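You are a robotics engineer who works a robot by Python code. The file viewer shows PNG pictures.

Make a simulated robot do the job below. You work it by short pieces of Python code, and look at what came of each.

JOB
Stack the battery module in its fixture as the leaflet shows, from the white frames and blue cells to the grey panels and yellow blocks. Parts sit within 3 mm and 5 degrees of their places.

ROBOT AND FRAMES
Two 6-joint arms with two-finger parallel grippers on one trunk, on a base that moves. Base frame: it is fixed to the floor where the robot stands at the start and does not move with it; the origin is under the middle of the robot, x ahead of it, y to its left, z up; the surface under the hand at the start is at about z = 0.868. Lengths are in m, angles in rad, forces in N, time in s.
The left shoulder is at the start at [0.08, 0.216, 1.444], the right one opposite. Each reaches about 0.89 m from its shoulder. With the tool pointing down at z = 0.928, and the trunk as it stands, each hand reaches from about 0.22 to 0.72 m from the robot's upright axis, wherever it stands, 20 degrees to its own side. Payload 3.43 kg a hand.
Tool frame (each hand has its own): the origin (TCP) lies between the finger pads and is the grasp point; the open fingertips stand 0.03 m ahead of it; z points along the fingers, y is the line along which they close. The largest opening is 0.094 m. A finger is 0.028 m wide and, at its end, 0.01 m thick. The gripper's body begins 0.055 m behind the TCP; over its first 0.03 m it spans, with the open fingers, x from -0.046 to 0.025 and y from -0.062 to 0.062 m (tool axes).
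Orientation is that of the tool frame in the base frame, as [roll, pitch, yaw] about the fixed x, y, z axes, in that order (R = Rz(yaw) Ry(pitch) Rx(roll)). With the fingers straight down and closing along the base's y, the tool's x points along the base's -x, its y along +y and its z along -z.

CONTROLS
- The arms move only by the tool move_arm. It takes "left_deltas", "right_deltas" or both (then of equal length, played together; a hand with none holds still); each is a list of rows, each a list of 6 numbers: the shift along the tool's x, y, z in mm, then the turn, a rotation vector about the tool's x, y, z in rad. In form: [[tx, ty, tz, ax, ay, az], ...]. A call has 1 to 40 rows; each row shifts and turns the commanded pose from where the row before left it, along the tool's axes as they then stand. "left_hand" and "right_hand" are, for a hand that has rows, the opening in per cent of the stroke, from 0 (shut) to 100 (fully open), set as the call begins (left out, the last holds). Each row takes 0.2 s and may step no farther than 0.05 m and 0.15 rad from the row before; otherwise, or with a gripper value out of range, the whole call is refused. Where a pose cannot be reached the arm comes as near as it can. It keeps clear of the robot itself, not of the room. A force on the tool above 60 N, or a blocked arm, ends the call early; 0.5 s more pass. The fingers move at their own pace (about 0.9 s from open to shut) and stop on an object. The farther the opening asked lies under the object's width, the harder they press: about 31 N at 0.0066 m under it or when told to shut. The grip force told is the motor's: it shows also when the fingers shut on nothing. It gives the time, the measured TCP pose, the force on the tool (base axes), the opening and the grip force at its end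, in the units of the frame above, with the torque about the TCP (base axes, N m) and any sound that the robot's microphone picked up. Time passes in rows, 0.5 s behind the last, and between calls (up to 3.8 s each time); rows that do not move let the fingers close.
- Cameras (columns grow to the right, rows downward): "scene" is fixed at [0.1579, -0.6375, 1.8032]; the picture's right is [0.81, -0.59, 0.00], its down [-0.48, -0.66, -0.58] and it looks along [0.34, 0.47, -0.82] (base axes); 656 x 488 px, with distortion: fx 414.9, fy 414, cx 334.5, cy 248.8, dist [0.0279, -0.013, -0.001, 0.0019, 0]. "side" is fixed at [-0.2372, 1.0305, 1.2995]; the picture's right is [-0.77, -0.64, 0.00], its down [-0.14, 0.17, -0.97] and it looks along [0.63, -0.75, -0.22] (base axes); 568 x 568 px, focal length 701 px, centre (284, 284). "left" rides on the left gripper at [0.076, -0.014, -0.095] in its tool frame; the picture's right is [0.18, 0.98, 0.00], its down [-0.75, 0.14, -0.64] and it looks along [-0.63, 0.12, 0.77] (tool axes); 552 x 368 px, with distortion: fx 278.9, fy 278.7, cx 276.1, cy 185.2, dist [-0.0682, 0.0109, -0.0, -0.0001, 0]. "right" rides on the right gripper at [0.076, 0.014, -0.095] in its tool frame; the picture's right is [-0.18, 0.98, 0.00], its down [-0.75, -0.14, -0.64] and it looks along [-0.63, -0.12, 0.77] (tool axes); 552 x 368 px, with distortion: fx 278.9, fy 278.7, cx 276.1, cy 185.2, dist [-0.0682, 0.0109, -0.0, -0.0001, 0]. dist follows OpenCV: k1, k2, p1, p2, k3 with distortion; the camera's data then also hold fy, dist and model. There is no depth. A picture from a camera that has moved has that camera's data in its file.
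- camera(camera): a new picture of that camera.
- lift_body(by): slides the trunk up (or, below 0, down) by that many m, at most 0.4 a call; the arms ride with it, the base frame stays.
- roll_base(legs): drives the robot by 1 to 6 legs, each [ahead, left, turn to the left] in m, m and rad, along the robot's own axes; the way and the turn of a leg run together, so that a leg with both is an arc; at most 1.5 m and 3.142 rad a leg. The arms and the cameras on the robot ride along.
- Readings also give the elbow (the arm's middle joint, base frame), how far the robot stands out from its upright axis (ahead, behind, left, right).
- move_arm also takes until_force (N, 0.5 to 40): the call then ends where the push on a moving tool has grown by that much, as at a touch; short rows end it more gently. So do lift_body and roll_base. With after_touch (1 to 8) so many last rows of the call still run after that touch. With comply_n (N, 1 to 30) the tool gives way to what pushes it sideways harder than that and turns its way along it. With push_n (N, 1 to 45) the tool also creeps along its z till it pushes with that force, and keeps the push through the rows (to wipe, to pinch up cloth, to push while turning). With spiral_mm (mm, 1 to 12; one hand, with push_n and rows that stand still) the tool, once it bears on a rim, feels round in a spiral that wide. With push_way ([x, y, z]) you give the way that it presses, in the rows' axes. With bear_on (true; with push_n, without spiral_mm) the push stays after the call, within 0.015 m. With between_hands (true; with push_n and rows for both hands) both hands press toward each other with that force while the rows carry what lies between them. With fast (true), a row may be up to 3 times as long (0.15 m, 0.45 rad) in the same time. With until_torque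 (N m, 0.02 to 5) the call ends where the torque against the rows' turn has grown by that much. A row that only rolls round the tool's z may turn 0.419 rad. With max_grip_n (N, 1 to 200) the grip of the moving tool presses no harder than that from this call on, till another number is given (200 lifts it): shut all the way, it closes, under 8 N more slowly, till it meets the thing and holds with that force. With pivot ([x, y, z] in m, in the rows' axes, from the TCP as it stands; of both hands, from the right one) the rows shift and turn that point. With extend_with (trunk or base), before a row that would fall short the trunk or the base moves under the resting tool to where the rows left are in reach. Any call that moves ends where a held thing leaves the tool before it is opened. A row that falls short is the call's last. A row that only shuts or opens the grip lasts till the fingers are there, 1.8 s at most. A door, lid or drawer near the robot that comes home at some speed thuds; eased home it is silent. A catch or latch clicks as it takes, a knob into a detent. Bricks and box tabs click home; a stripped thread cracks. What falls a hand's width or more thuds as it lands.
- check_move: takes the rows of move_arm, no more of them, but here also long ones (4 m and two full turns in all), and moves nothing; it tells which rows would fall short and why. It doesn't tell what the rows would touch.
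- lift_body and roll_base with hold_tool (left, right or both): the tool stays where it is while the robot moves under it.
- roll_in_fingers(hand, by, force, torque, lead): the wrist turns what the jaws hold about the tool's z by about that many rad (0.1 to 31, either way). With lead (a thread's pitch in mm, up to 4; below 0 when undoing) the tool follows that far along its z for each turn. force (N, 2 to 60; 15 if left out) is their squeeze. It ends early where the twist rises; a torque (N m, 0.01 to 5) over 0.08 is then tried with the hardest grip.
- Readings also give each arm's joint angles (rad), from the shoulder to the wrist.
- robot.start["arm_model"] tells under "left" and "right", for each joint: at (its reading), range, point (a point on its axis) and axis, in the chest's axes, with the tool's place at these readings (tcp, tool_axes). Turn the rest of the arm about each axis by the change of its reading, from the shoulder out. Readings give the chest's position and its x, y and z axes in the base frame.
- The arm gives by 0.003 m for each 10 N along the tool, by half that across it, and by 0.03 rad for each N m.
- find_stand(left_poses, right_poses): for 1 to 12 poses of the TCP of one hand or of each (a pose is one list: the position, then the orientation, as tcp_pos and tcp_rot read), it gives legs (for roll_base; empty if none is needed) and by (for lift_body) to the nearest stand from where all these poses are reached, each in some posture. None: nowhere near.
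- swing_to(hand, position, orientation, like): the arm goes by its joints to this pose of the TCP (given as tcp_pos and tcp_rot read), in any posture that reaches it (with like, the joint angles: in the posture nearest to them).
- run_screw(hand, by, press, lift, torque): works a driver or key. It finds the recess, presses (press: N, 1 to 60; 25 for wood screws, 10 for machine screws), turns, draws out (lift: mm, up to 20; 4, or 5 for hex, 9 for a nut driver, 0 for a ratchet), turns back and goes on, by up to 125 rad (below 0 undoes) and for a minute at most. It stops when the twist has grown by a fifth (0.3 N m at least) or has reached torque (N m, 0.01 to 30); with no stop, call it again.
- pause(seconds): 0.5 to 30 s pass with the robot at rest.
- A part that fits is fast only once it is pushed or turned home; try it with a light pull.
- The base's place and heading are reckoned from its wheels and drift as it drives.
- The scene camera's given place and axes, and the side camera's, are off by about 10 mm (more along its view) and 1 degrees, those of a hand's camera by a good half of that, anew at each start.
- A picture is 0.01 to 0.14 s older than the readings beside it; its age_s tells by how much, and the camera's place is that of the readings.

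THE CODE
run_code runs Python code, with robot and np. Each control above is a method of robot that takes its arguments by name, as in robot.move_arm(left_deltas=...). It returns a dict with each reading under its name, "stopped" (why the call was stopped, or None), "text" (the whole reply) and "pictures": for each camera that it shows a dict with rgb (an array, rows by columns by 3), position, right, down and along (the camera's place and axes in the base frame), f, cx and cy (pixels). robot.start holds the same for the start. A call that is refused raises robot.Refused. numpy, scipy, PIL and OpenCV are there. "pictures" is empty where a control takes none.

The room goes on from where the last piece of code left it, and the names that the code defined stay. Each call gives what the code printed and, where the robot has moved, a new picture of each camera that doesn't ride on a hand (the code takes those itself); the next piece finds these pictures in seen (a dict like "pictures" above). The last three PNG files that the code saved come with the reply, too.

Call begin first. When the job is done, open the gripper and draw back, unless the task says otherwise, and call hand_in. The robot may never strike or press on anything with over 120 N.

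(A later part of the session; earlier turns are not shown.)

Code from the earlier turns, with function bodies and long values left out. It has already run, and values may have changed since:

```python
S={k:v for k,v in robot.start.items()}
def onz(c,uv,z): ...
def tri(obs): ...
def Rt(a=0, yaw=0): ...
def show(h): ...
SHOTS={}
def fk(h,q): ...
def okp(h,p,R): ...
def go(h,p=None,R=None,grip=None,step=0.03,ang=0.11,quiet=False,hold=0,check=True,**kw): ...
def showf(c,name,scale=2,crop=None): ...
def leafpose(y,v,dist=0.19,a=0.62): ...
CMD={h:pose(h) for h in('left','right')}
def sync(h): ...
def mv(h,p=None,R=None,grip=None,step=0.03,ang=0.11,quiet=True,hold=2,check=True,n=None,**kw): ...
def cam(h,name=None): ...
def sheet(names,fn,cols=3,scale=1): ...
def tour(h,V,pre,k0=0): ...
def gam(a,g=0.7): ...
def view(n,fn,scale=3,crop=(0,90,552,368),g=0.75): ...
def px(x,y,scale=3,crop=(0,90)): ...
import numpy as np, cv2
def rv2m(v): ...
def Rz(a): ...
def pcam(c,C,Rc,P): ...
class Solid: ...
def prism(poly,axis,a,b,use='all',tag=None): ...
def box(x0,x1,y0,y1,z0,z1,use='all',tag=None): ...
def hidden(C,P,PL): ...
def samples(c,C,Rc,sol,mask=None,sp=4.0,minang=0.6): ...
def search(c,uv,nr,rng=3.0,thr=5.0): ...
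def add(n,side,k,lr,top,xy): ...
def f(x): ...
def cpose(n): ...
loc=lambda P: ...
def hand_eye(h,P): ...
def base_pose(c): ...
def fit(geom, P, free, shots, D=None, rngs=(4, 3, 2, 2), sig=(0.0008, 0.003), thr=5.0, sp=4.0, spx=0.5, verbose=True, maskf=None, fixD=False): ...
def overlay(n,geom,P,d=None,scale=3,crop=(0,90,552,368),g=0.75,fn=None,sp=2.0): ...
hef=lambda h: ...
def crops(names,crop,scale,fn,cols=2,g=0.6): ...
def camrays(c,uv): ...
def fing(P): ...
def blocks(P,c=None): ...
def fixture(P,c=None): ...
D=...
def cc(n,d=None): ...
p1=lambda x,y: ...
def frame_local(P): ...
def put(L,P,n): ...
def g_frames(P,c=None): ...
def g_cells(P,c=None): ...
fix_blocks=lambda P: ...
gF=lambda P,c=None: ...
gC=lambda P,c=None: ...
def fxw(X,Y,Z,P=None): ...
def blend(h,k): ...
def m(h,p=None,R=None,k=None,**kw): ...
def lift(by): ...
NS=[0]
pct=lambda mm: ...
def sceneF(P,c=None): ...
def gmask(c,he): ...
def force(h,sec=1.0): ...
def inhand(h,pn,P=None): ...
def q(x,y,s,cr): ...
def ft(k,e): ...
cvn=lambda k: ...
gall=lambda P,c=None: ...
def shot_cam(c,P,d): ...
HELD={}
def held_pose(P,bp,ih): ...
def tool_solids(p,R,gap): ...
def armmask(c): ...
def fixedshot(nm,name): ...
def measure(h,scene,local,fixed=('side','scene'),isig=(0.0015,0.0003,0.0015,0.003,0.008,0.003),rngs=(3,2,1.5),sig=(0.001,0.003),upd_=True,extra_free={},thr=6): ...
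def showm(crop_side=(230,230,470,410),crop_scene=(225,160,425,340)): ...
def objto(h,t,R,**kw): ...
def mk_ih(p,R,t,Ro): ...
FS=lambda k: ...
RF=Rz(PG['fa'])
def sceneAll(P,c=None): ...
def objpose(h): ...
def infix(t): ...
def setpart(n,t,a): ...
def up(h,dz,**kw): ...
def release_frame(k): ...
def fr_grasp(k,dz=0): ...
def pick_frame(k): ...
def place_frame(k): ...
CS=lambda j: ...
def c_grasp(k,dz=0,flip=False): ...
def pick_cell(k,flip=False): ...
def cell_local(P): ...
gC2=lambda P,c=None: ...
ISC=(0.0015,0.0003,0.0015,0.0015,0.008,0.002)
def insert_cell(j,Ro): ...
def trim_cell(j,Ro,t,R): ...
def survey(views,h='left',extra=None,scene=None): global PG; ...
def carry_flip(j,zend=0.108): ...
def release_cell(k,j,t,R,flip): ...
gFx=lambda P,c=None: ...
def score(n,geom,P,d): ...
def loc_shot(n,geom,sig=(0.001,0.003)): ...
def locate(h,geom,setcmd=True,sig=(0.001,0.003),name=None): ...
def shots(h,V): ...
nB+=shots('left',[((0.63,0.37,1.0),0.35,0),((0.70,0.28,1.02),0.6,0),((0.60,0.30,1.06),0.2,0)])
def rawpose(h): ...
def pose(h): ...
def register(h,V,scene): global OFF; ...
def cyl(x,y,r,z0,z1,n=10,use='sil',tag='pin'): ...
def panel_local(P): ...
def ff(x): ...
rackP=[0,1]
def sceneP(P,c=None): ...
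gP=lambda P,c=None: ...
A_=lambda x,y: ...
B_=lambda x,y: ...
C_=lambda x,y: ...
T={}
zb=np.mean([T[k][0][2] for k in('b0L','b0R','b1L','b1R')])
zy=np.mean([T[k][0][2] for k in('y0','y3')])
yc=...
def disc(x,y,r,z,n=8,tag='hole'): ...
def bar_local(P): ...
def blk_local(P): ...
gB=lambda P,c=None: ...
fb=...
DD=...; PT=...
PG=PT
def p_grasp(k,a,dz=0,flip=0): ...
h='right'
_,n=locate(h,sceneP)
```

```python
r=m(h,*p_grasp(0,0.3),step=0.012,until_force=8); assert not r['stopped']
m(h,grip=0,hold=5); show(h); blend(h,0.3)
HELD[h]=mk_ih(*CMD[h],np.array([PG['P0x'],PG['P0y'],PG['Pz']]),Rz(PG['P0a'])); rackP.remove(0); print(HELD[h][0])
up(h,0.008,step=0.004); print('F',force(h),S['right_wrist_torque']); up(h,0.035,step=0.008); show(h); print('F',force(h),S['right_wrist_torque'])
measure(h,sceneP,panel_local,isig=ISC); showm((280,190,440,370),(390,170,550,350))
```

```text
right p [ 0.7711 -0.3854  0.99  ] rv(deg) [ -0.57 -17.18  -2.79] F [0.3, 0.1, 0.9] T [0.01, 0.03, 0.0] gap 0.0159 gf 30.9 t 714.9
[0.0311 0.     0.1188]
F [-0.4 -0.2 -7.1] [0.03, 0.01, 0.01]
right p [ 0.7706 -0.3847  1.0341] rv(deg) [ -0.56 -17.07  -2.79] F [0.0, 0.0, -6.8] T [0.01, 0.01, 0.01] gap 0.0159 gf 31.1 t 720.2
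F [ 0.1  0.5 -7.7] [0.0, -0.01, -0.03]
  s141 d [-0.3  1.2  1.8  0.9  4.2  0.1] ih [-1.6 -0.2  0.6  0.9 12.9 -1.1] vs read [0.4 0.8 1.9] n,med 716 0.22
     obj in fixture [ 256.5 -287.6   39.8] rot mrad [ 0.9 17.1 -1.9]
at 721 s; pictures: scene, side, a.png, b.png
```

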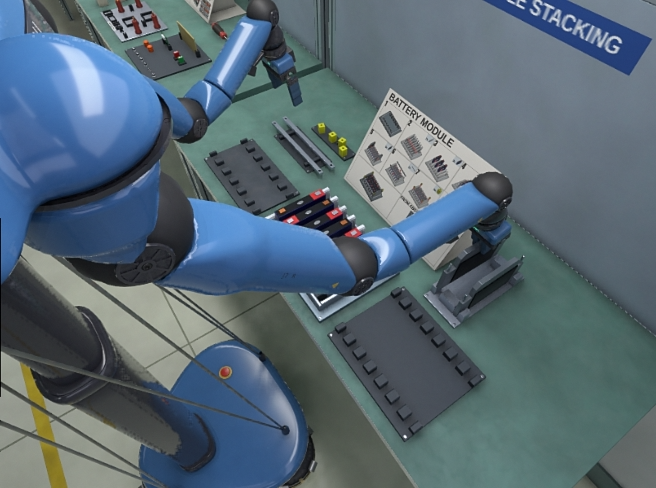

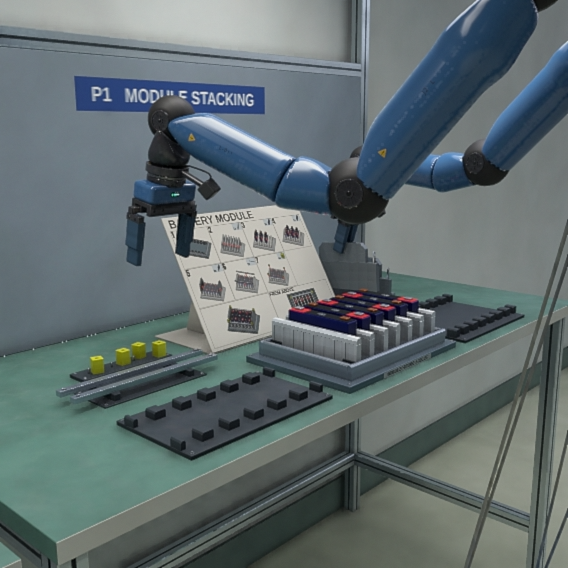

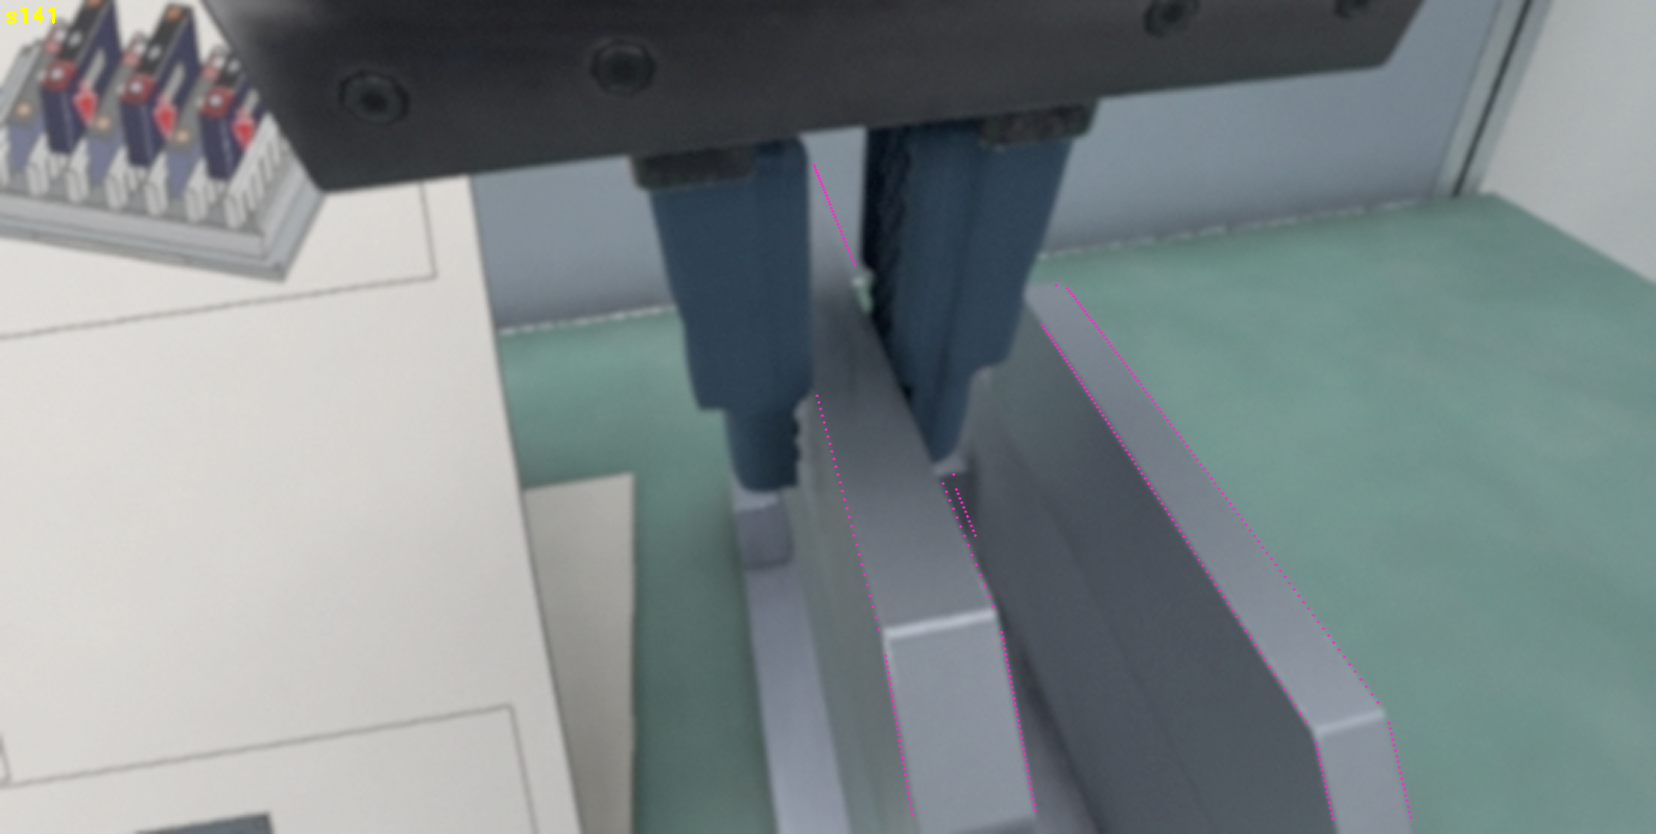

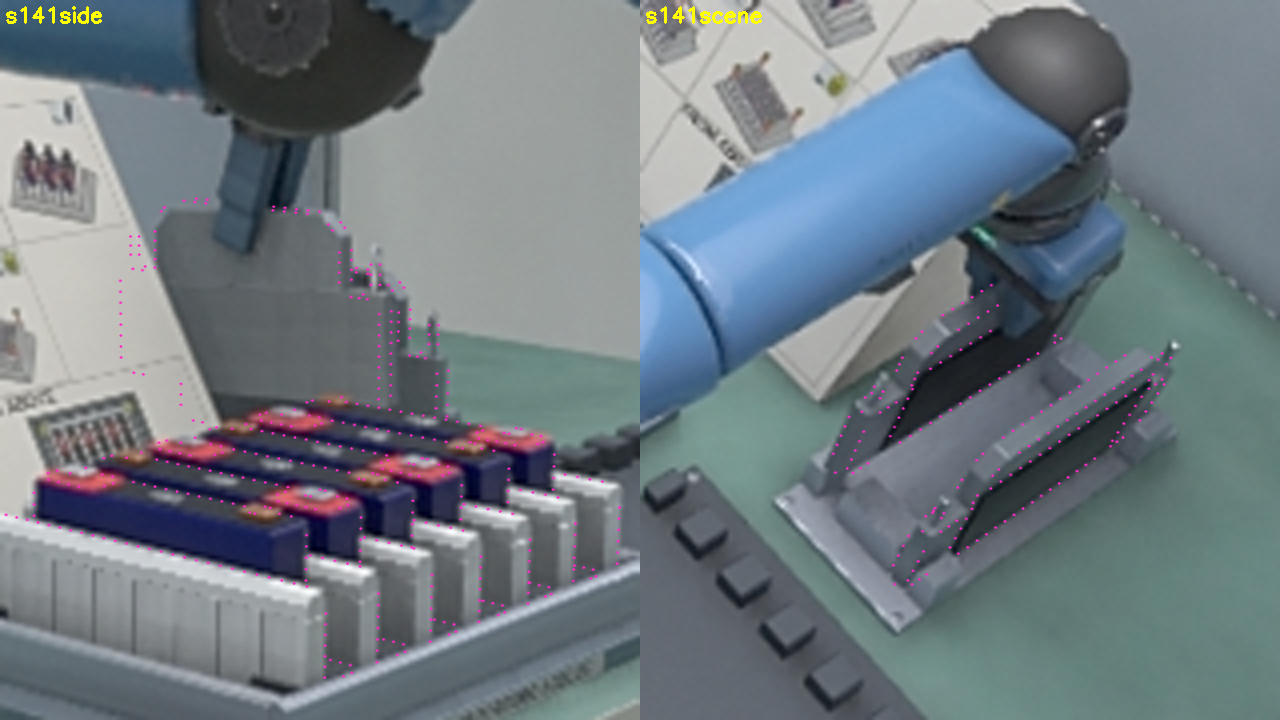

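```python
HELD[h]=mk_ih(np.zeros(3),np.eye(3),np.array([0.0311,0,0.1188]),Rt(0.3,0).T)
measure(h,sceneP,panel_local,isig=(0.002,0.002,0.002,0.03,0.005,0.01),fixed=('scene',),upd_=False,rngs=(4,3,2,1.5),thr=3)
n,geom,PP,sh=measure.last
view(n,'a.png',8,(230,130,360,270),0.5); overlay(n,geom,PP,D[n],5,(200,120,400,368),0.55,fn='b.png')
# where the finger faces are
c=SHOTS[n]; t_,R_=hand_eye('right',PG); g=S['right_finger_gap']/2
for s in(1,-1): print(s,(np.array([551,367])-pcam(c,t_,R_,np.array([[0.0137,s*(g+0.001),0.0295],[-0.0137,s*(g+0.001),0.0295],[0.0137,s*(g+0.001),0.0]]))-[230,130]+0.5)*8)
```

```text
s142 d [ 0.   0.3  0.6  0.5  2.7 -1. ] ih [ -1.   -0.7   0.2   3.    5.3 -11.1] vs read [0.4 1.2 2.6] n,med 386 0.17
     obj in fixture [ 256.8 -287.8   40. ] rot mrad [  3.4  12.2 -12.9]
1 [[292.1417 974.9522]
 [227.9178 625.5221]
 [280.1697 725.8189]]
-1 [[566.3252 927.6328]
 [474.2206 587.9031]
 [606.7626 673.8126]]
at 721 s; pictures: a.png, b.png
```

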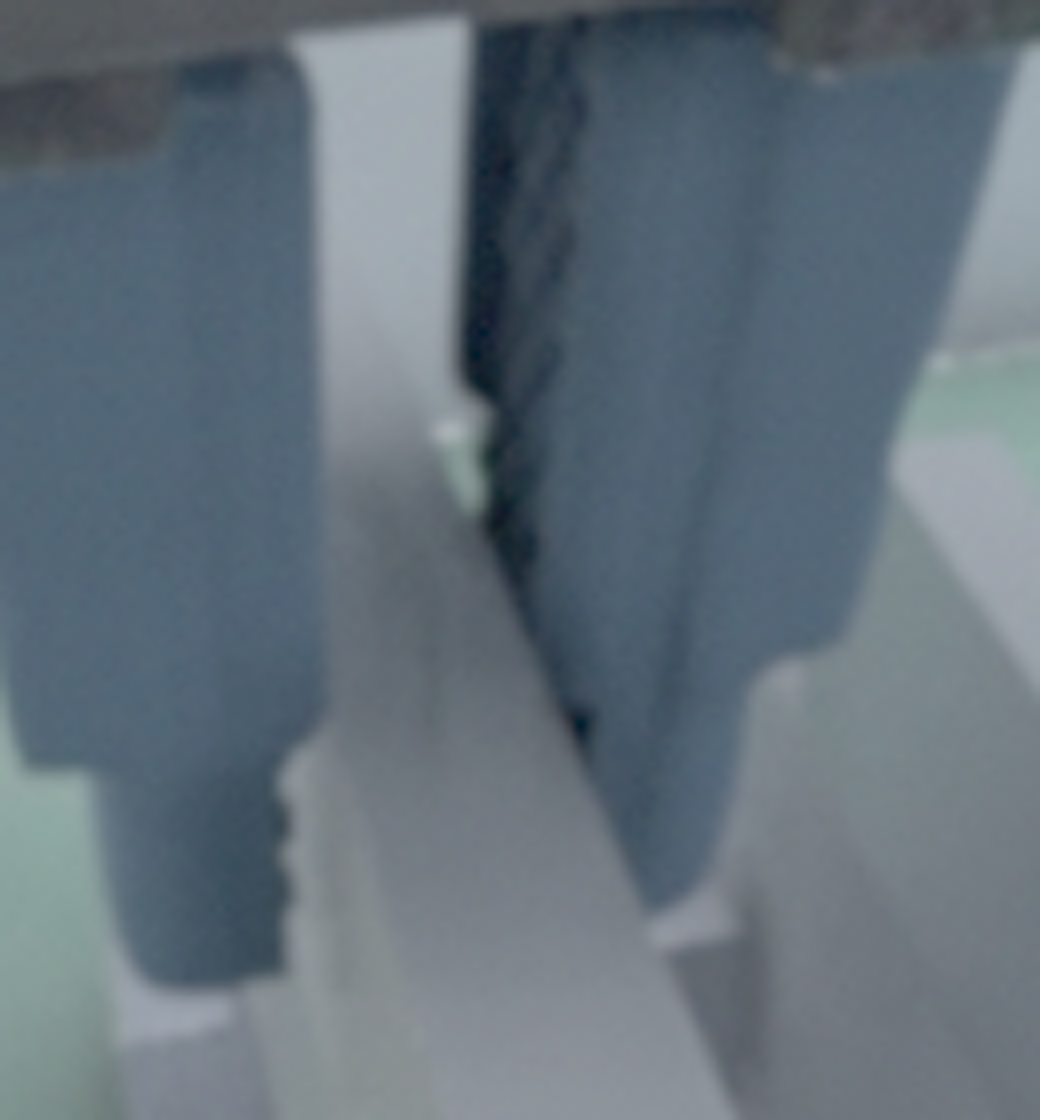

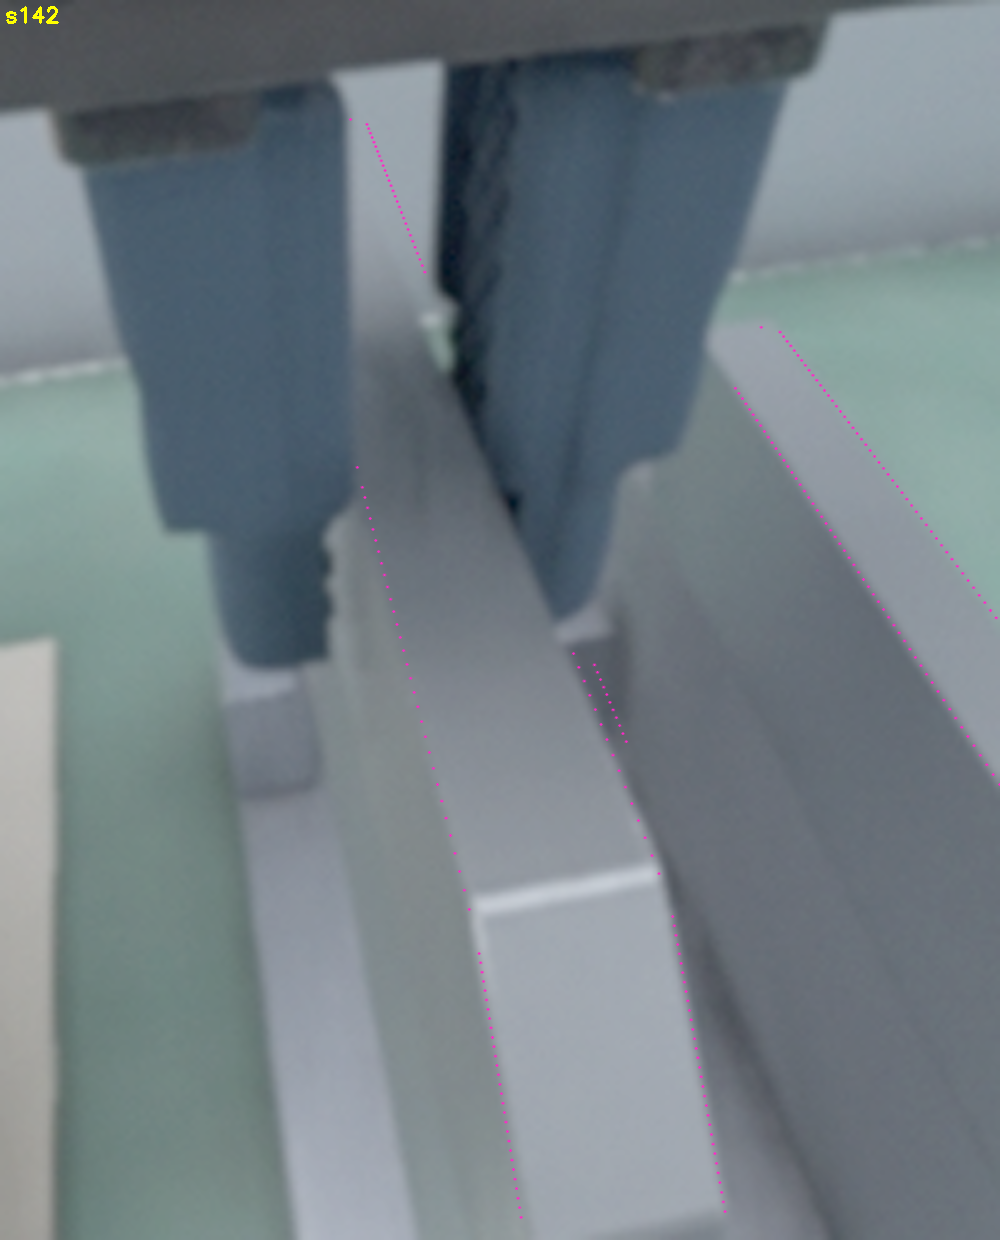

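```python
def panel_local(P):
    w=P['Pt']/2; l=P['Pl']/2; u=P['Pu']/2; H=P['Ph']; c=P['Pc']; s=P['Ps']
    L=[box(-l,-u,-w,w,0,s,use=lambda so,a,b,sil: not(a in(1,2,5,6) and b in(1,2,5,6)),tag='pan'),box(u,l,-w,w,0,s,use=lambda so,a,b,sil: not(a in(0,3,4,7) and b in(0,3,4,7)),tag='pan'),
       prism([(-u,s),(u,s),(u,H-c),(u-c,H),(-u+c,H),(-u,H-c)],1,-w,w,use=lambda so,a,b,sil: not(a%6<2 and b%6<2),tag='pan'),box(-u,u,-w,w,0,s,use=lambda so,a,b,sil: (a,b) in((0,1),(2,3)))]
    L.append(box(-P['Pd']/2,P['Pd']/2,-w-P['Pdt'],-w,P['Pd0'],P['Pd1'],use='sil',tag='pad'))
    for e in(1,-1): L.append(cyl(e*P['Pp'],0,P['Ppr'],s,s+P['Pph']))
    return L
import vis
_samples=samples
def samples(c,C,Rc,sol,mask=None,sp=4.0,minang=0.75): return _samples(c,C,Rc,sol,mask,sp,minang)
for iy in(0,0.00175):
    HELD[h]=mk_ih(np.zeros(3),np.eye(3),np.array([0.0311,0,0.1188]),Rt(0.3,0).T); HELD[h][0][1]=iy
    measure(h,sceneP,panel_local,isig=(0.002,0.002,0.002,0.02,0.005,0.02),fixed=('scene',),upd_=False,rngs=(4,3,2,1.5),thr=2.5)
    n,geom,PP,sh=measure.last; overlay(n,geom,PP,D[n],5,(200,120,400,368),0.55,fn='b.png' if iy else 'a.png')
```

```text
s143 d [ 0.7 -0.2 -0.8 -4.1  3.7 -1.5] ih [-1.   1.   1.4 12.4 10.3 -4.8] vs read [1.1 0.6 1.1] n,med 490 0.21
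     obj in fixture [ 257.4 -287.2   39.8] rot mrad [ 8.2 18.1 -7.2]
  s144 d [ 0.6 -0.3 -0.4  1.   2.5 -0.3] ih [  0.4  -0.8  -3.1  -9.9   4.9 -11.5] vs read [1.  0.5 1.6] n,med 431 0.2
     obj in fixture [ 258.8 -286.7   35.7] rot mrad [ -9.   11.7 -12.6]
at 721 s; pictures: a.png, b.png
```

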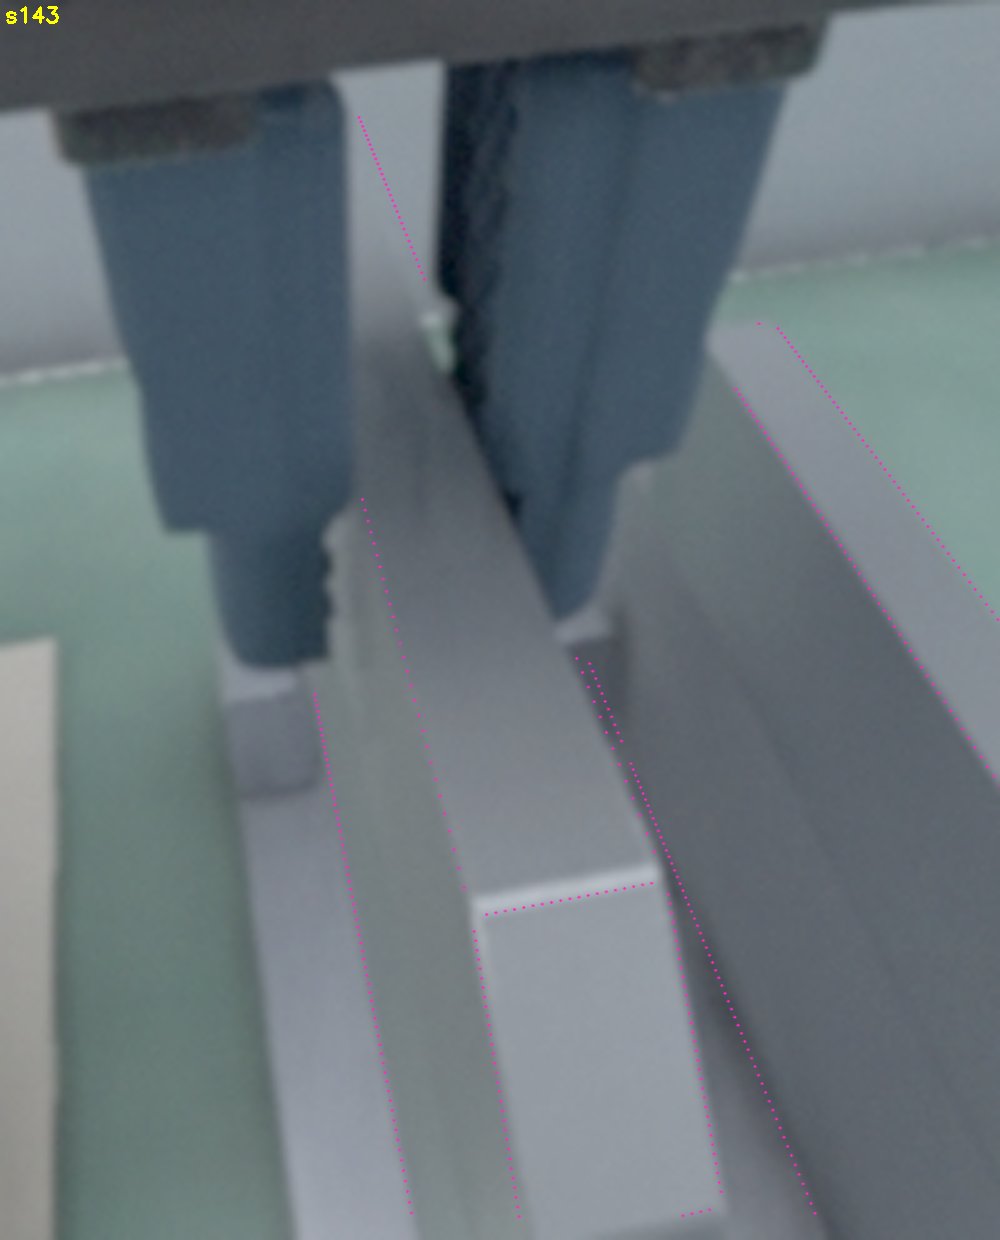

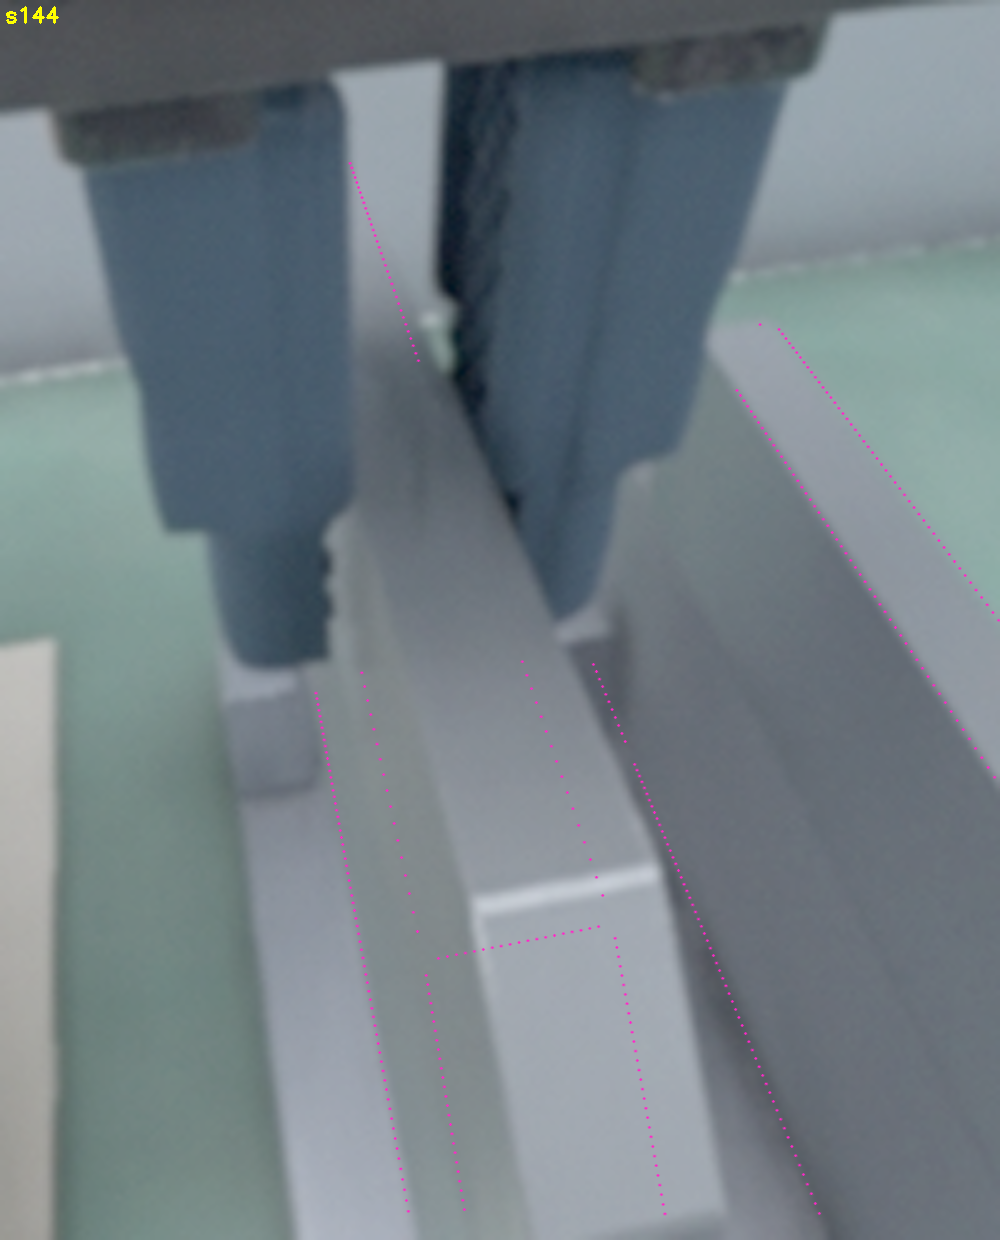

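```python
HELD[h]=mk_ih(np.zeros(3),np.eye(3),np.array([0.0311,0,0.1188]),Rt(0.3,0).T)
measure(h,sceneP,panel_local,isig=(0.002,0.002,0.002,0.02,0.01,0.01),fixed=('scene',),rngs=(4,3,2,1.5),thr=2.5)
t0_=np.array([PG['P0x'],PG['P0y'],PG['Pz']]); R0_=Rz(PG['P0a'])
objto(h,t0_+[0,0,0.036],R0_)
r=objto(h,t0_+[0,0,-0.005],R0_,step=0.004,until_force=7); show(h); print((objpose(h)[0]-t0_)*1000)
```

```text
s145 d [ 0.6 -0.1 -0.6 -3.1  3.6 -1.3] ih [-3.1  1.   0.  12.3 29.9 -4. ] vs read [1.  0.7 1.4] n,med 501 0.18
     obj in fixture [ 255.2 -287.    38.7] rot mrad [ 9.  37.6 -6.2]
STOPPED: stopped in row 13 (right hand): the force on the tool changed by as much as was asked; the commanded pose now lies on the row's line, as far along as the tool got
right p [ 0.7703 -0.3862  0.9917] rv(deg) [ -1.1  -19.41  -2.04] F [1.3, -0.1, -5.2] T [0.05, 0.0, 0.02] gap 0.0159 gf 30.5 t 725.0
[ 0.7172 -1.8493  0.7121]
at 725 s; pictures: scene, side
```

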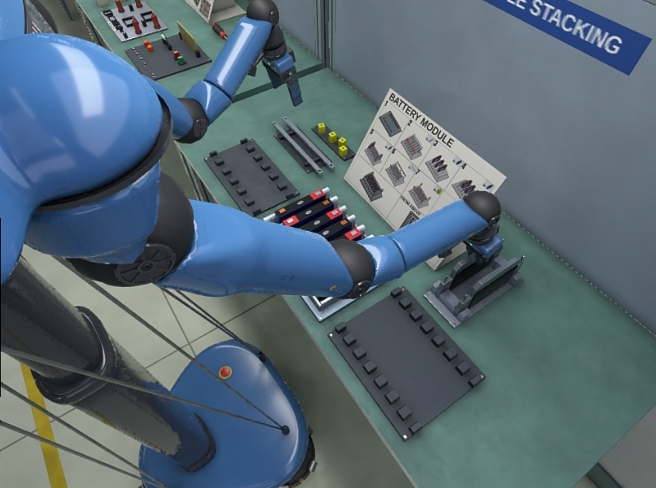

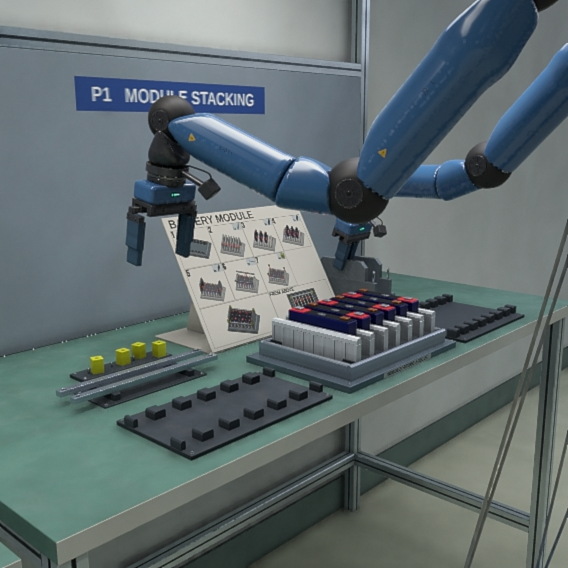

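```python
up(h,-0.001); print(force(h),S['right_wrist_torque'])
m(h,grip=pct(28),hold=4); rackP=[0,1]
up(h,0.03,step=0.01)
m(h,*p_grasp(0,0.27,0.05)); 
ns=[]
for p,a,yw in[((0.73,-0.39,1.06),0.27,0),((0.68,-0.42,1.06),0.27,0.1)]:
    m(h,p,Rt(a,yw),grip=100); NS[0]+=1; n=f's{NS[0]}'; cam(h,n); ns.append(n)
PG['P0r']=0.;PG['P1r']=0.
PT,DD=fit(gP,PG,dict(P0x=0.003,P0y=0.002,P0a=0.01,P0r=0.01),ns,rngs=(4,3,2,1.5),sp=3,thr=4); print([PG[k] for k in('P0x','P0y','P0a')]); D.update(DD)
overlay(ns[1],gP,PT,D[ns[1]],fn='a.png',g=0.6)
```

```text
[ 0.   0.5 -4.4] [0.0, -0.01, -0.02]
n 883 med|r| 0.269
P0x=776.26(0.19); P0y=-385.47(0.15); P0a=-36.03(1.15); P0r=-4.85(1.44)
[np.float64(0.7765932751473711), np.float64(-0.3852694144559949), np.float64(-0.0420109814892612)]
at 734 s; pictures: scene, side, a.png
```

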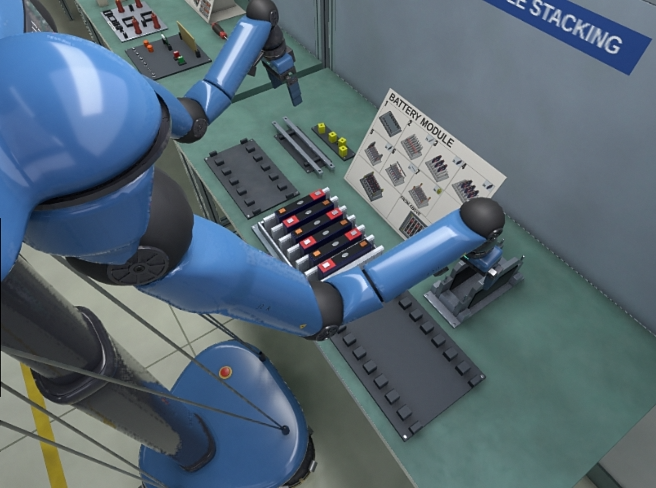

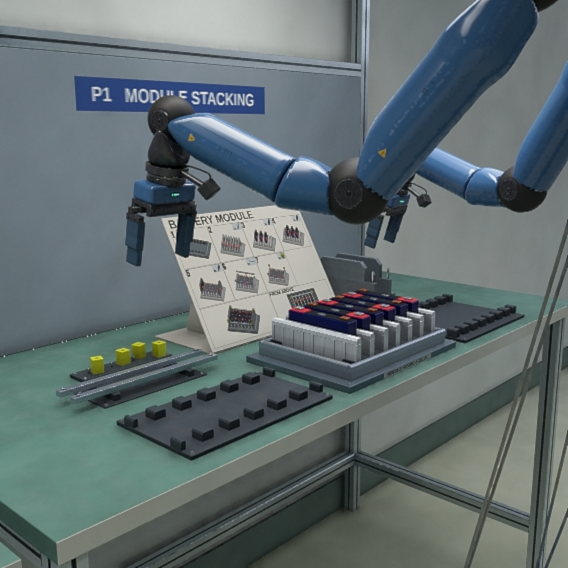

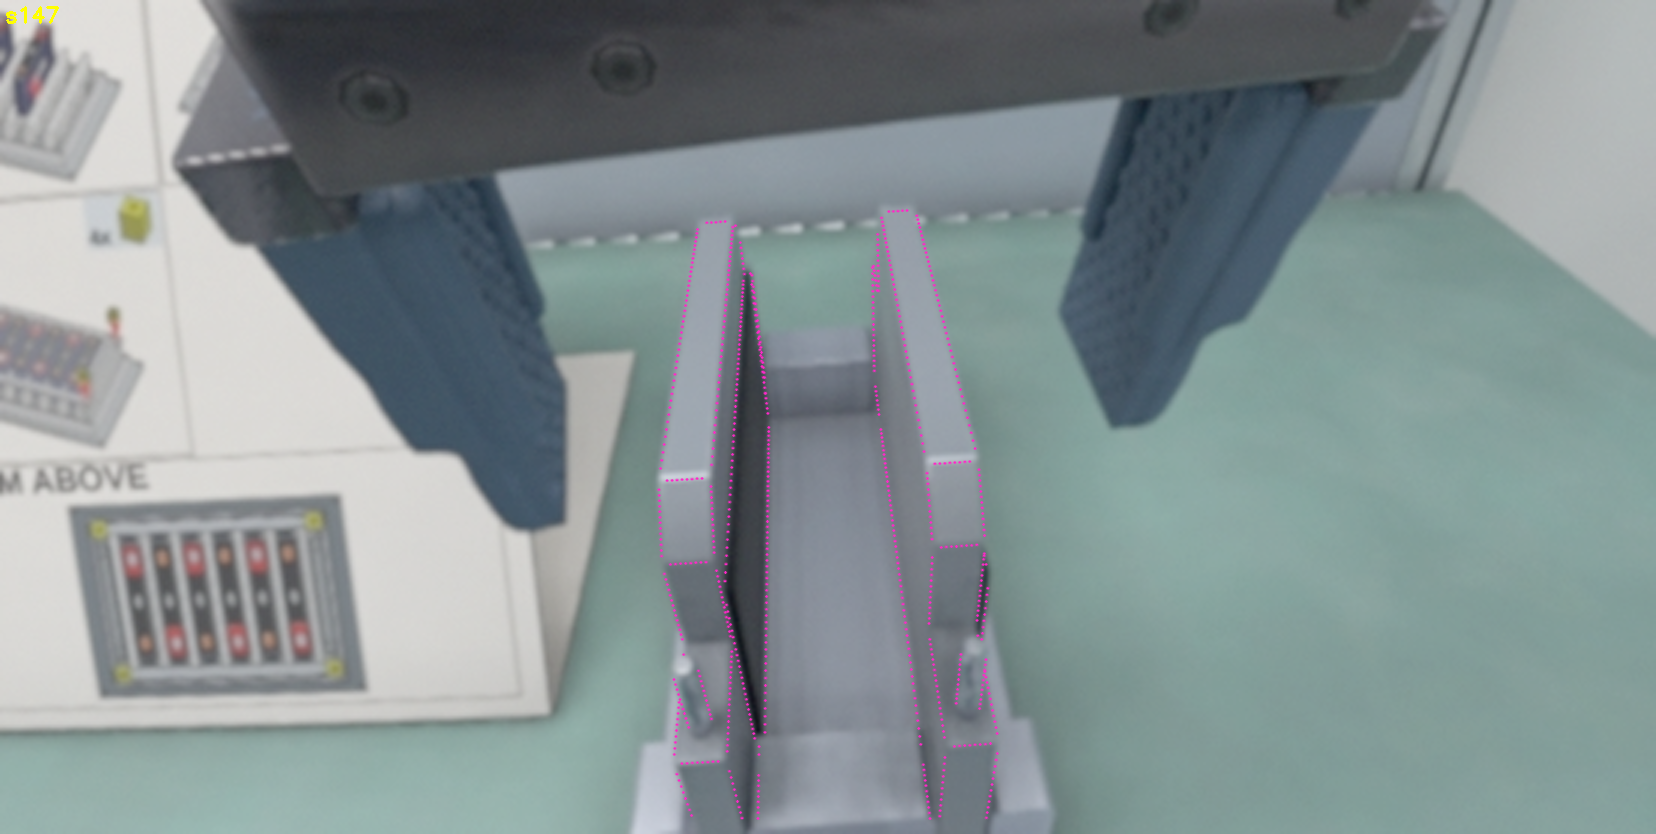

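```python
PG.update(P0x=PT['P0x'],P0y=PT['P0y']+0.0004,P0a=PT['P0a'])
def p_grasp(k,a,dz=0,flip=0):
    R=Rt(a,PG[f'P{k}a']+flip); return np.array([PG[f'P{k}x'],PG[f'P{k}y'],PG['Pz']+PG['Ph']+0.011+0.011*a+dz])-np.r_[R[:2,2]*0.021,0],R
m(h,*p_grasp(0,0.27,0.05),grip=pct(30)); locate(h,sceneP); m(h,*p_grasp(0,0.27,0.035)); locate(h,sceneP,sig=(0.0007,0.002))
r=m(h,*p_grasp(0,0.27),step=0.012,until_force=8); assert not r['stopped']
m(h,grip=0,hold=5); show(h); print(CMD[h][0])
cam(h,'g0'); view('g0','a.png',5,(200,120,400,368),0.55)
```

```text
s148 loc d [-0.4  1.4  0.4 -0.8  1.2  2.2] vs reading [-0.5  1.5  1.1] n,med,score 144 0.14 65
  s149 loc d [-0.6 -1.6  0.1 -0.9  1.2  0.5] vs reading [-0.8  2.1  0.5] n,med,score 156 0.18 72
right p [ 0.7738 -0.3854  0.9976] rv(deg) [ -0.29 -15.81  -2.31] F [1.4, -0.6, 0.3] T [-0.13, -0.08, -0.05] gap 0.0118 gf 30.6 t 740.1
[ 0.7707 -0.3849  0.9997]
at 740 s; pictures: scene, side, a.png
```

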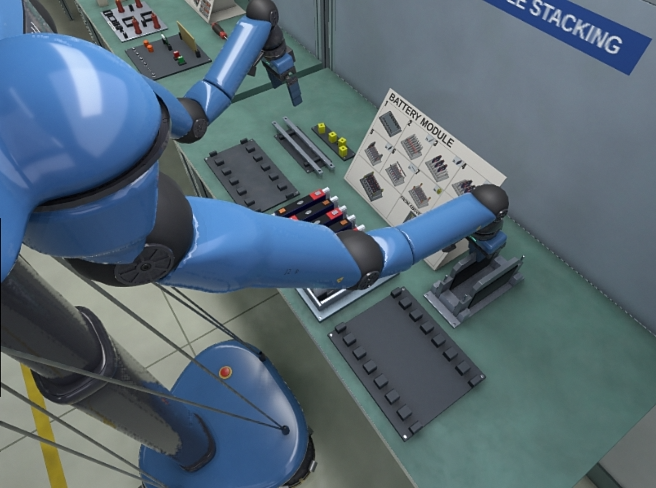

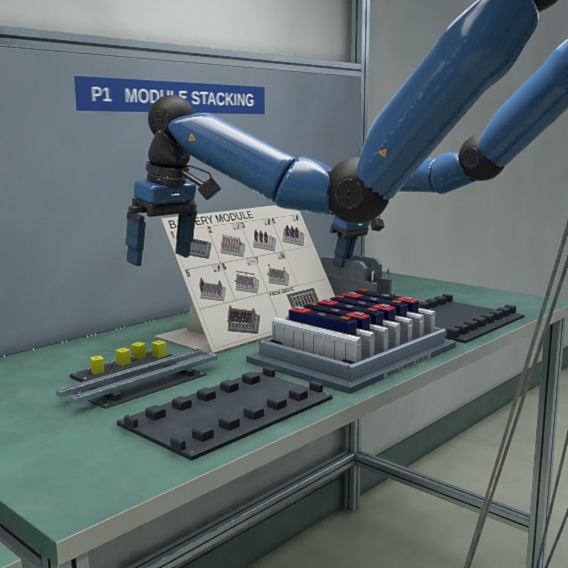

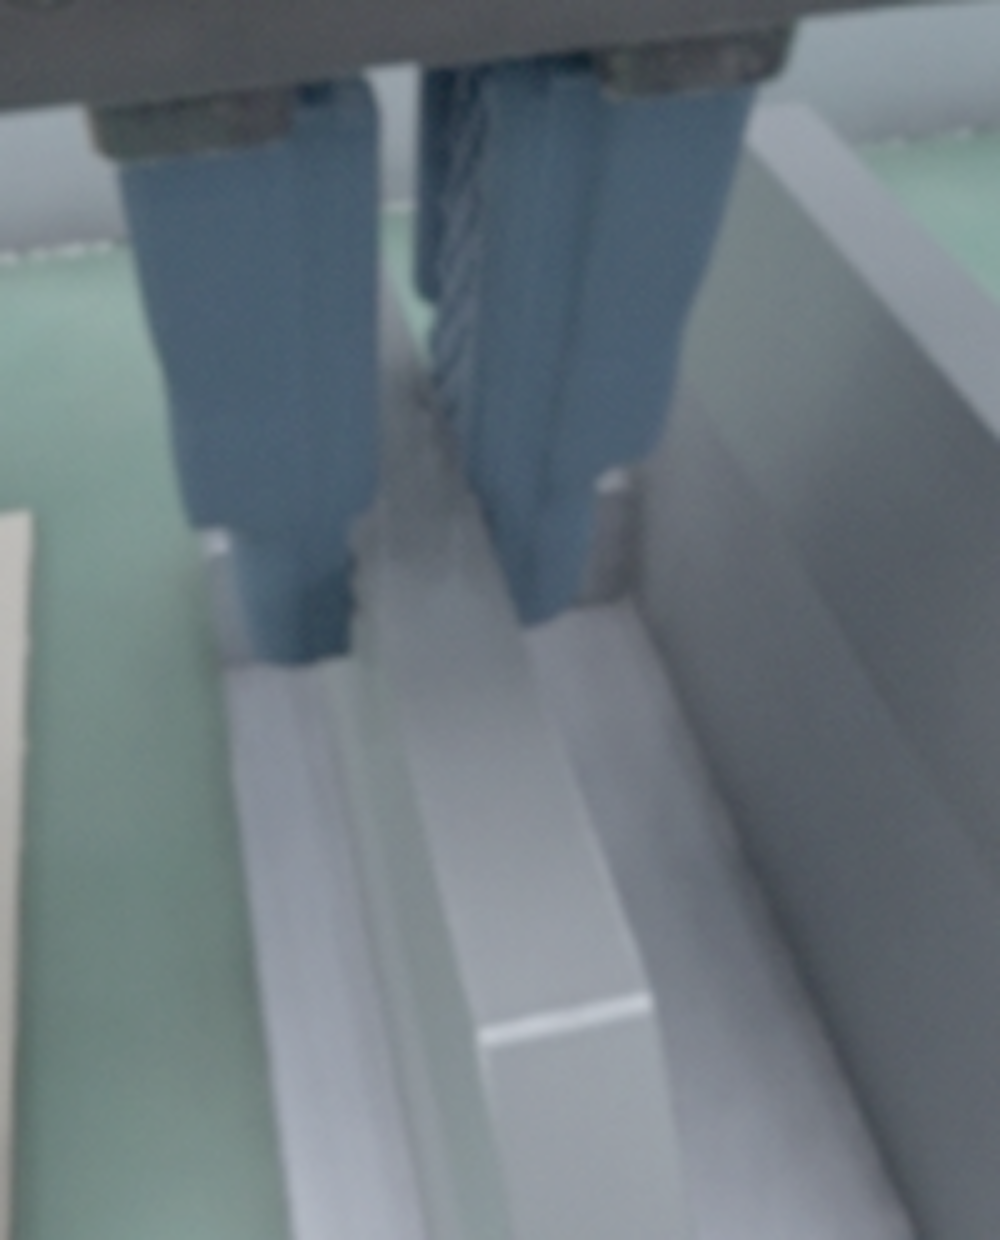

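```python
blend(h,0.35)
HELD[h]=mk_ih(*CMD[h],np.array([PG['P0x'],PG['P0y'],PG['Pz']]),Rz(PG['P0a'])); rackP.remove(0); print(HELD[h][0])
up(h,0.008,step=0.004); print('F',force(h),S['right_wrist_torque']); up(h,0.035,step=0.008)
t,R=objpose(h); objto(h,np.r_[t[:2],0.984],R,step=0.015)
objto(h,[0.60,-0.38,0.984],RF,step=0.02); show(h)
PY=0.1416
objto(h,fxw(0.06,0.0,0.11),RF,step=0.025); objto(h,fxw(0.02,PY+0.004,0.11),RF,step=0.025); show(h)
objto(h,fxw(0.0,PY+0.004,0.08),RF,step=0.01)
def sceneQ(P,c=None): return [s for s in sceneP(P) if s.tag is not None]+[s for s in fixture(P) if s.tag in('plate','thin')]+[Solid(s.V,None) for s in fixture(P) if s.tag=='wall']
measure(h,sceneQ,panel_local,isig=(0.0015,0.0004,0.0015,0.003,0.008,0.003)); showm((220,210,460,410),(225,140,425,340))
```

```text
[0.0307 0.     0.1269]
F [-0.5  0.1 -7.3] [-0.02, 0.05, -0.06]
right p [ 0.5947 -0.3806  1.1133] rv(deg) [  0.05 -15.65  -2.32] F [0.3, -0.6, -6.8] T [-0.02, 0.03, 0.04] gap 0.0118 gf 30.9 t 749.8
right p [0.5533 0.0593 1.111 ] rv(deg) [ -0.54 -15.75  -2.85] F [0.1, 0.8, -6.4] T [0.02, 0.02, -0.02] gap 0.0118 gf 31.0 t 755.2
  s150 d [ 0.  -0.5 -0.1 -1.4 -2.5  5. ] ih [-1.2  0.5  0.3  1.9 -0.5 -0.9] vs read [-0.9 -1.  -0.2] n,med 2145 0.28
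     obj in fixture [ -0.9 145.4  80.2] rot mrad [ 0.6 -3.1  4.1]
at 757 s; pictures: scene, side, a.png, b.png
```

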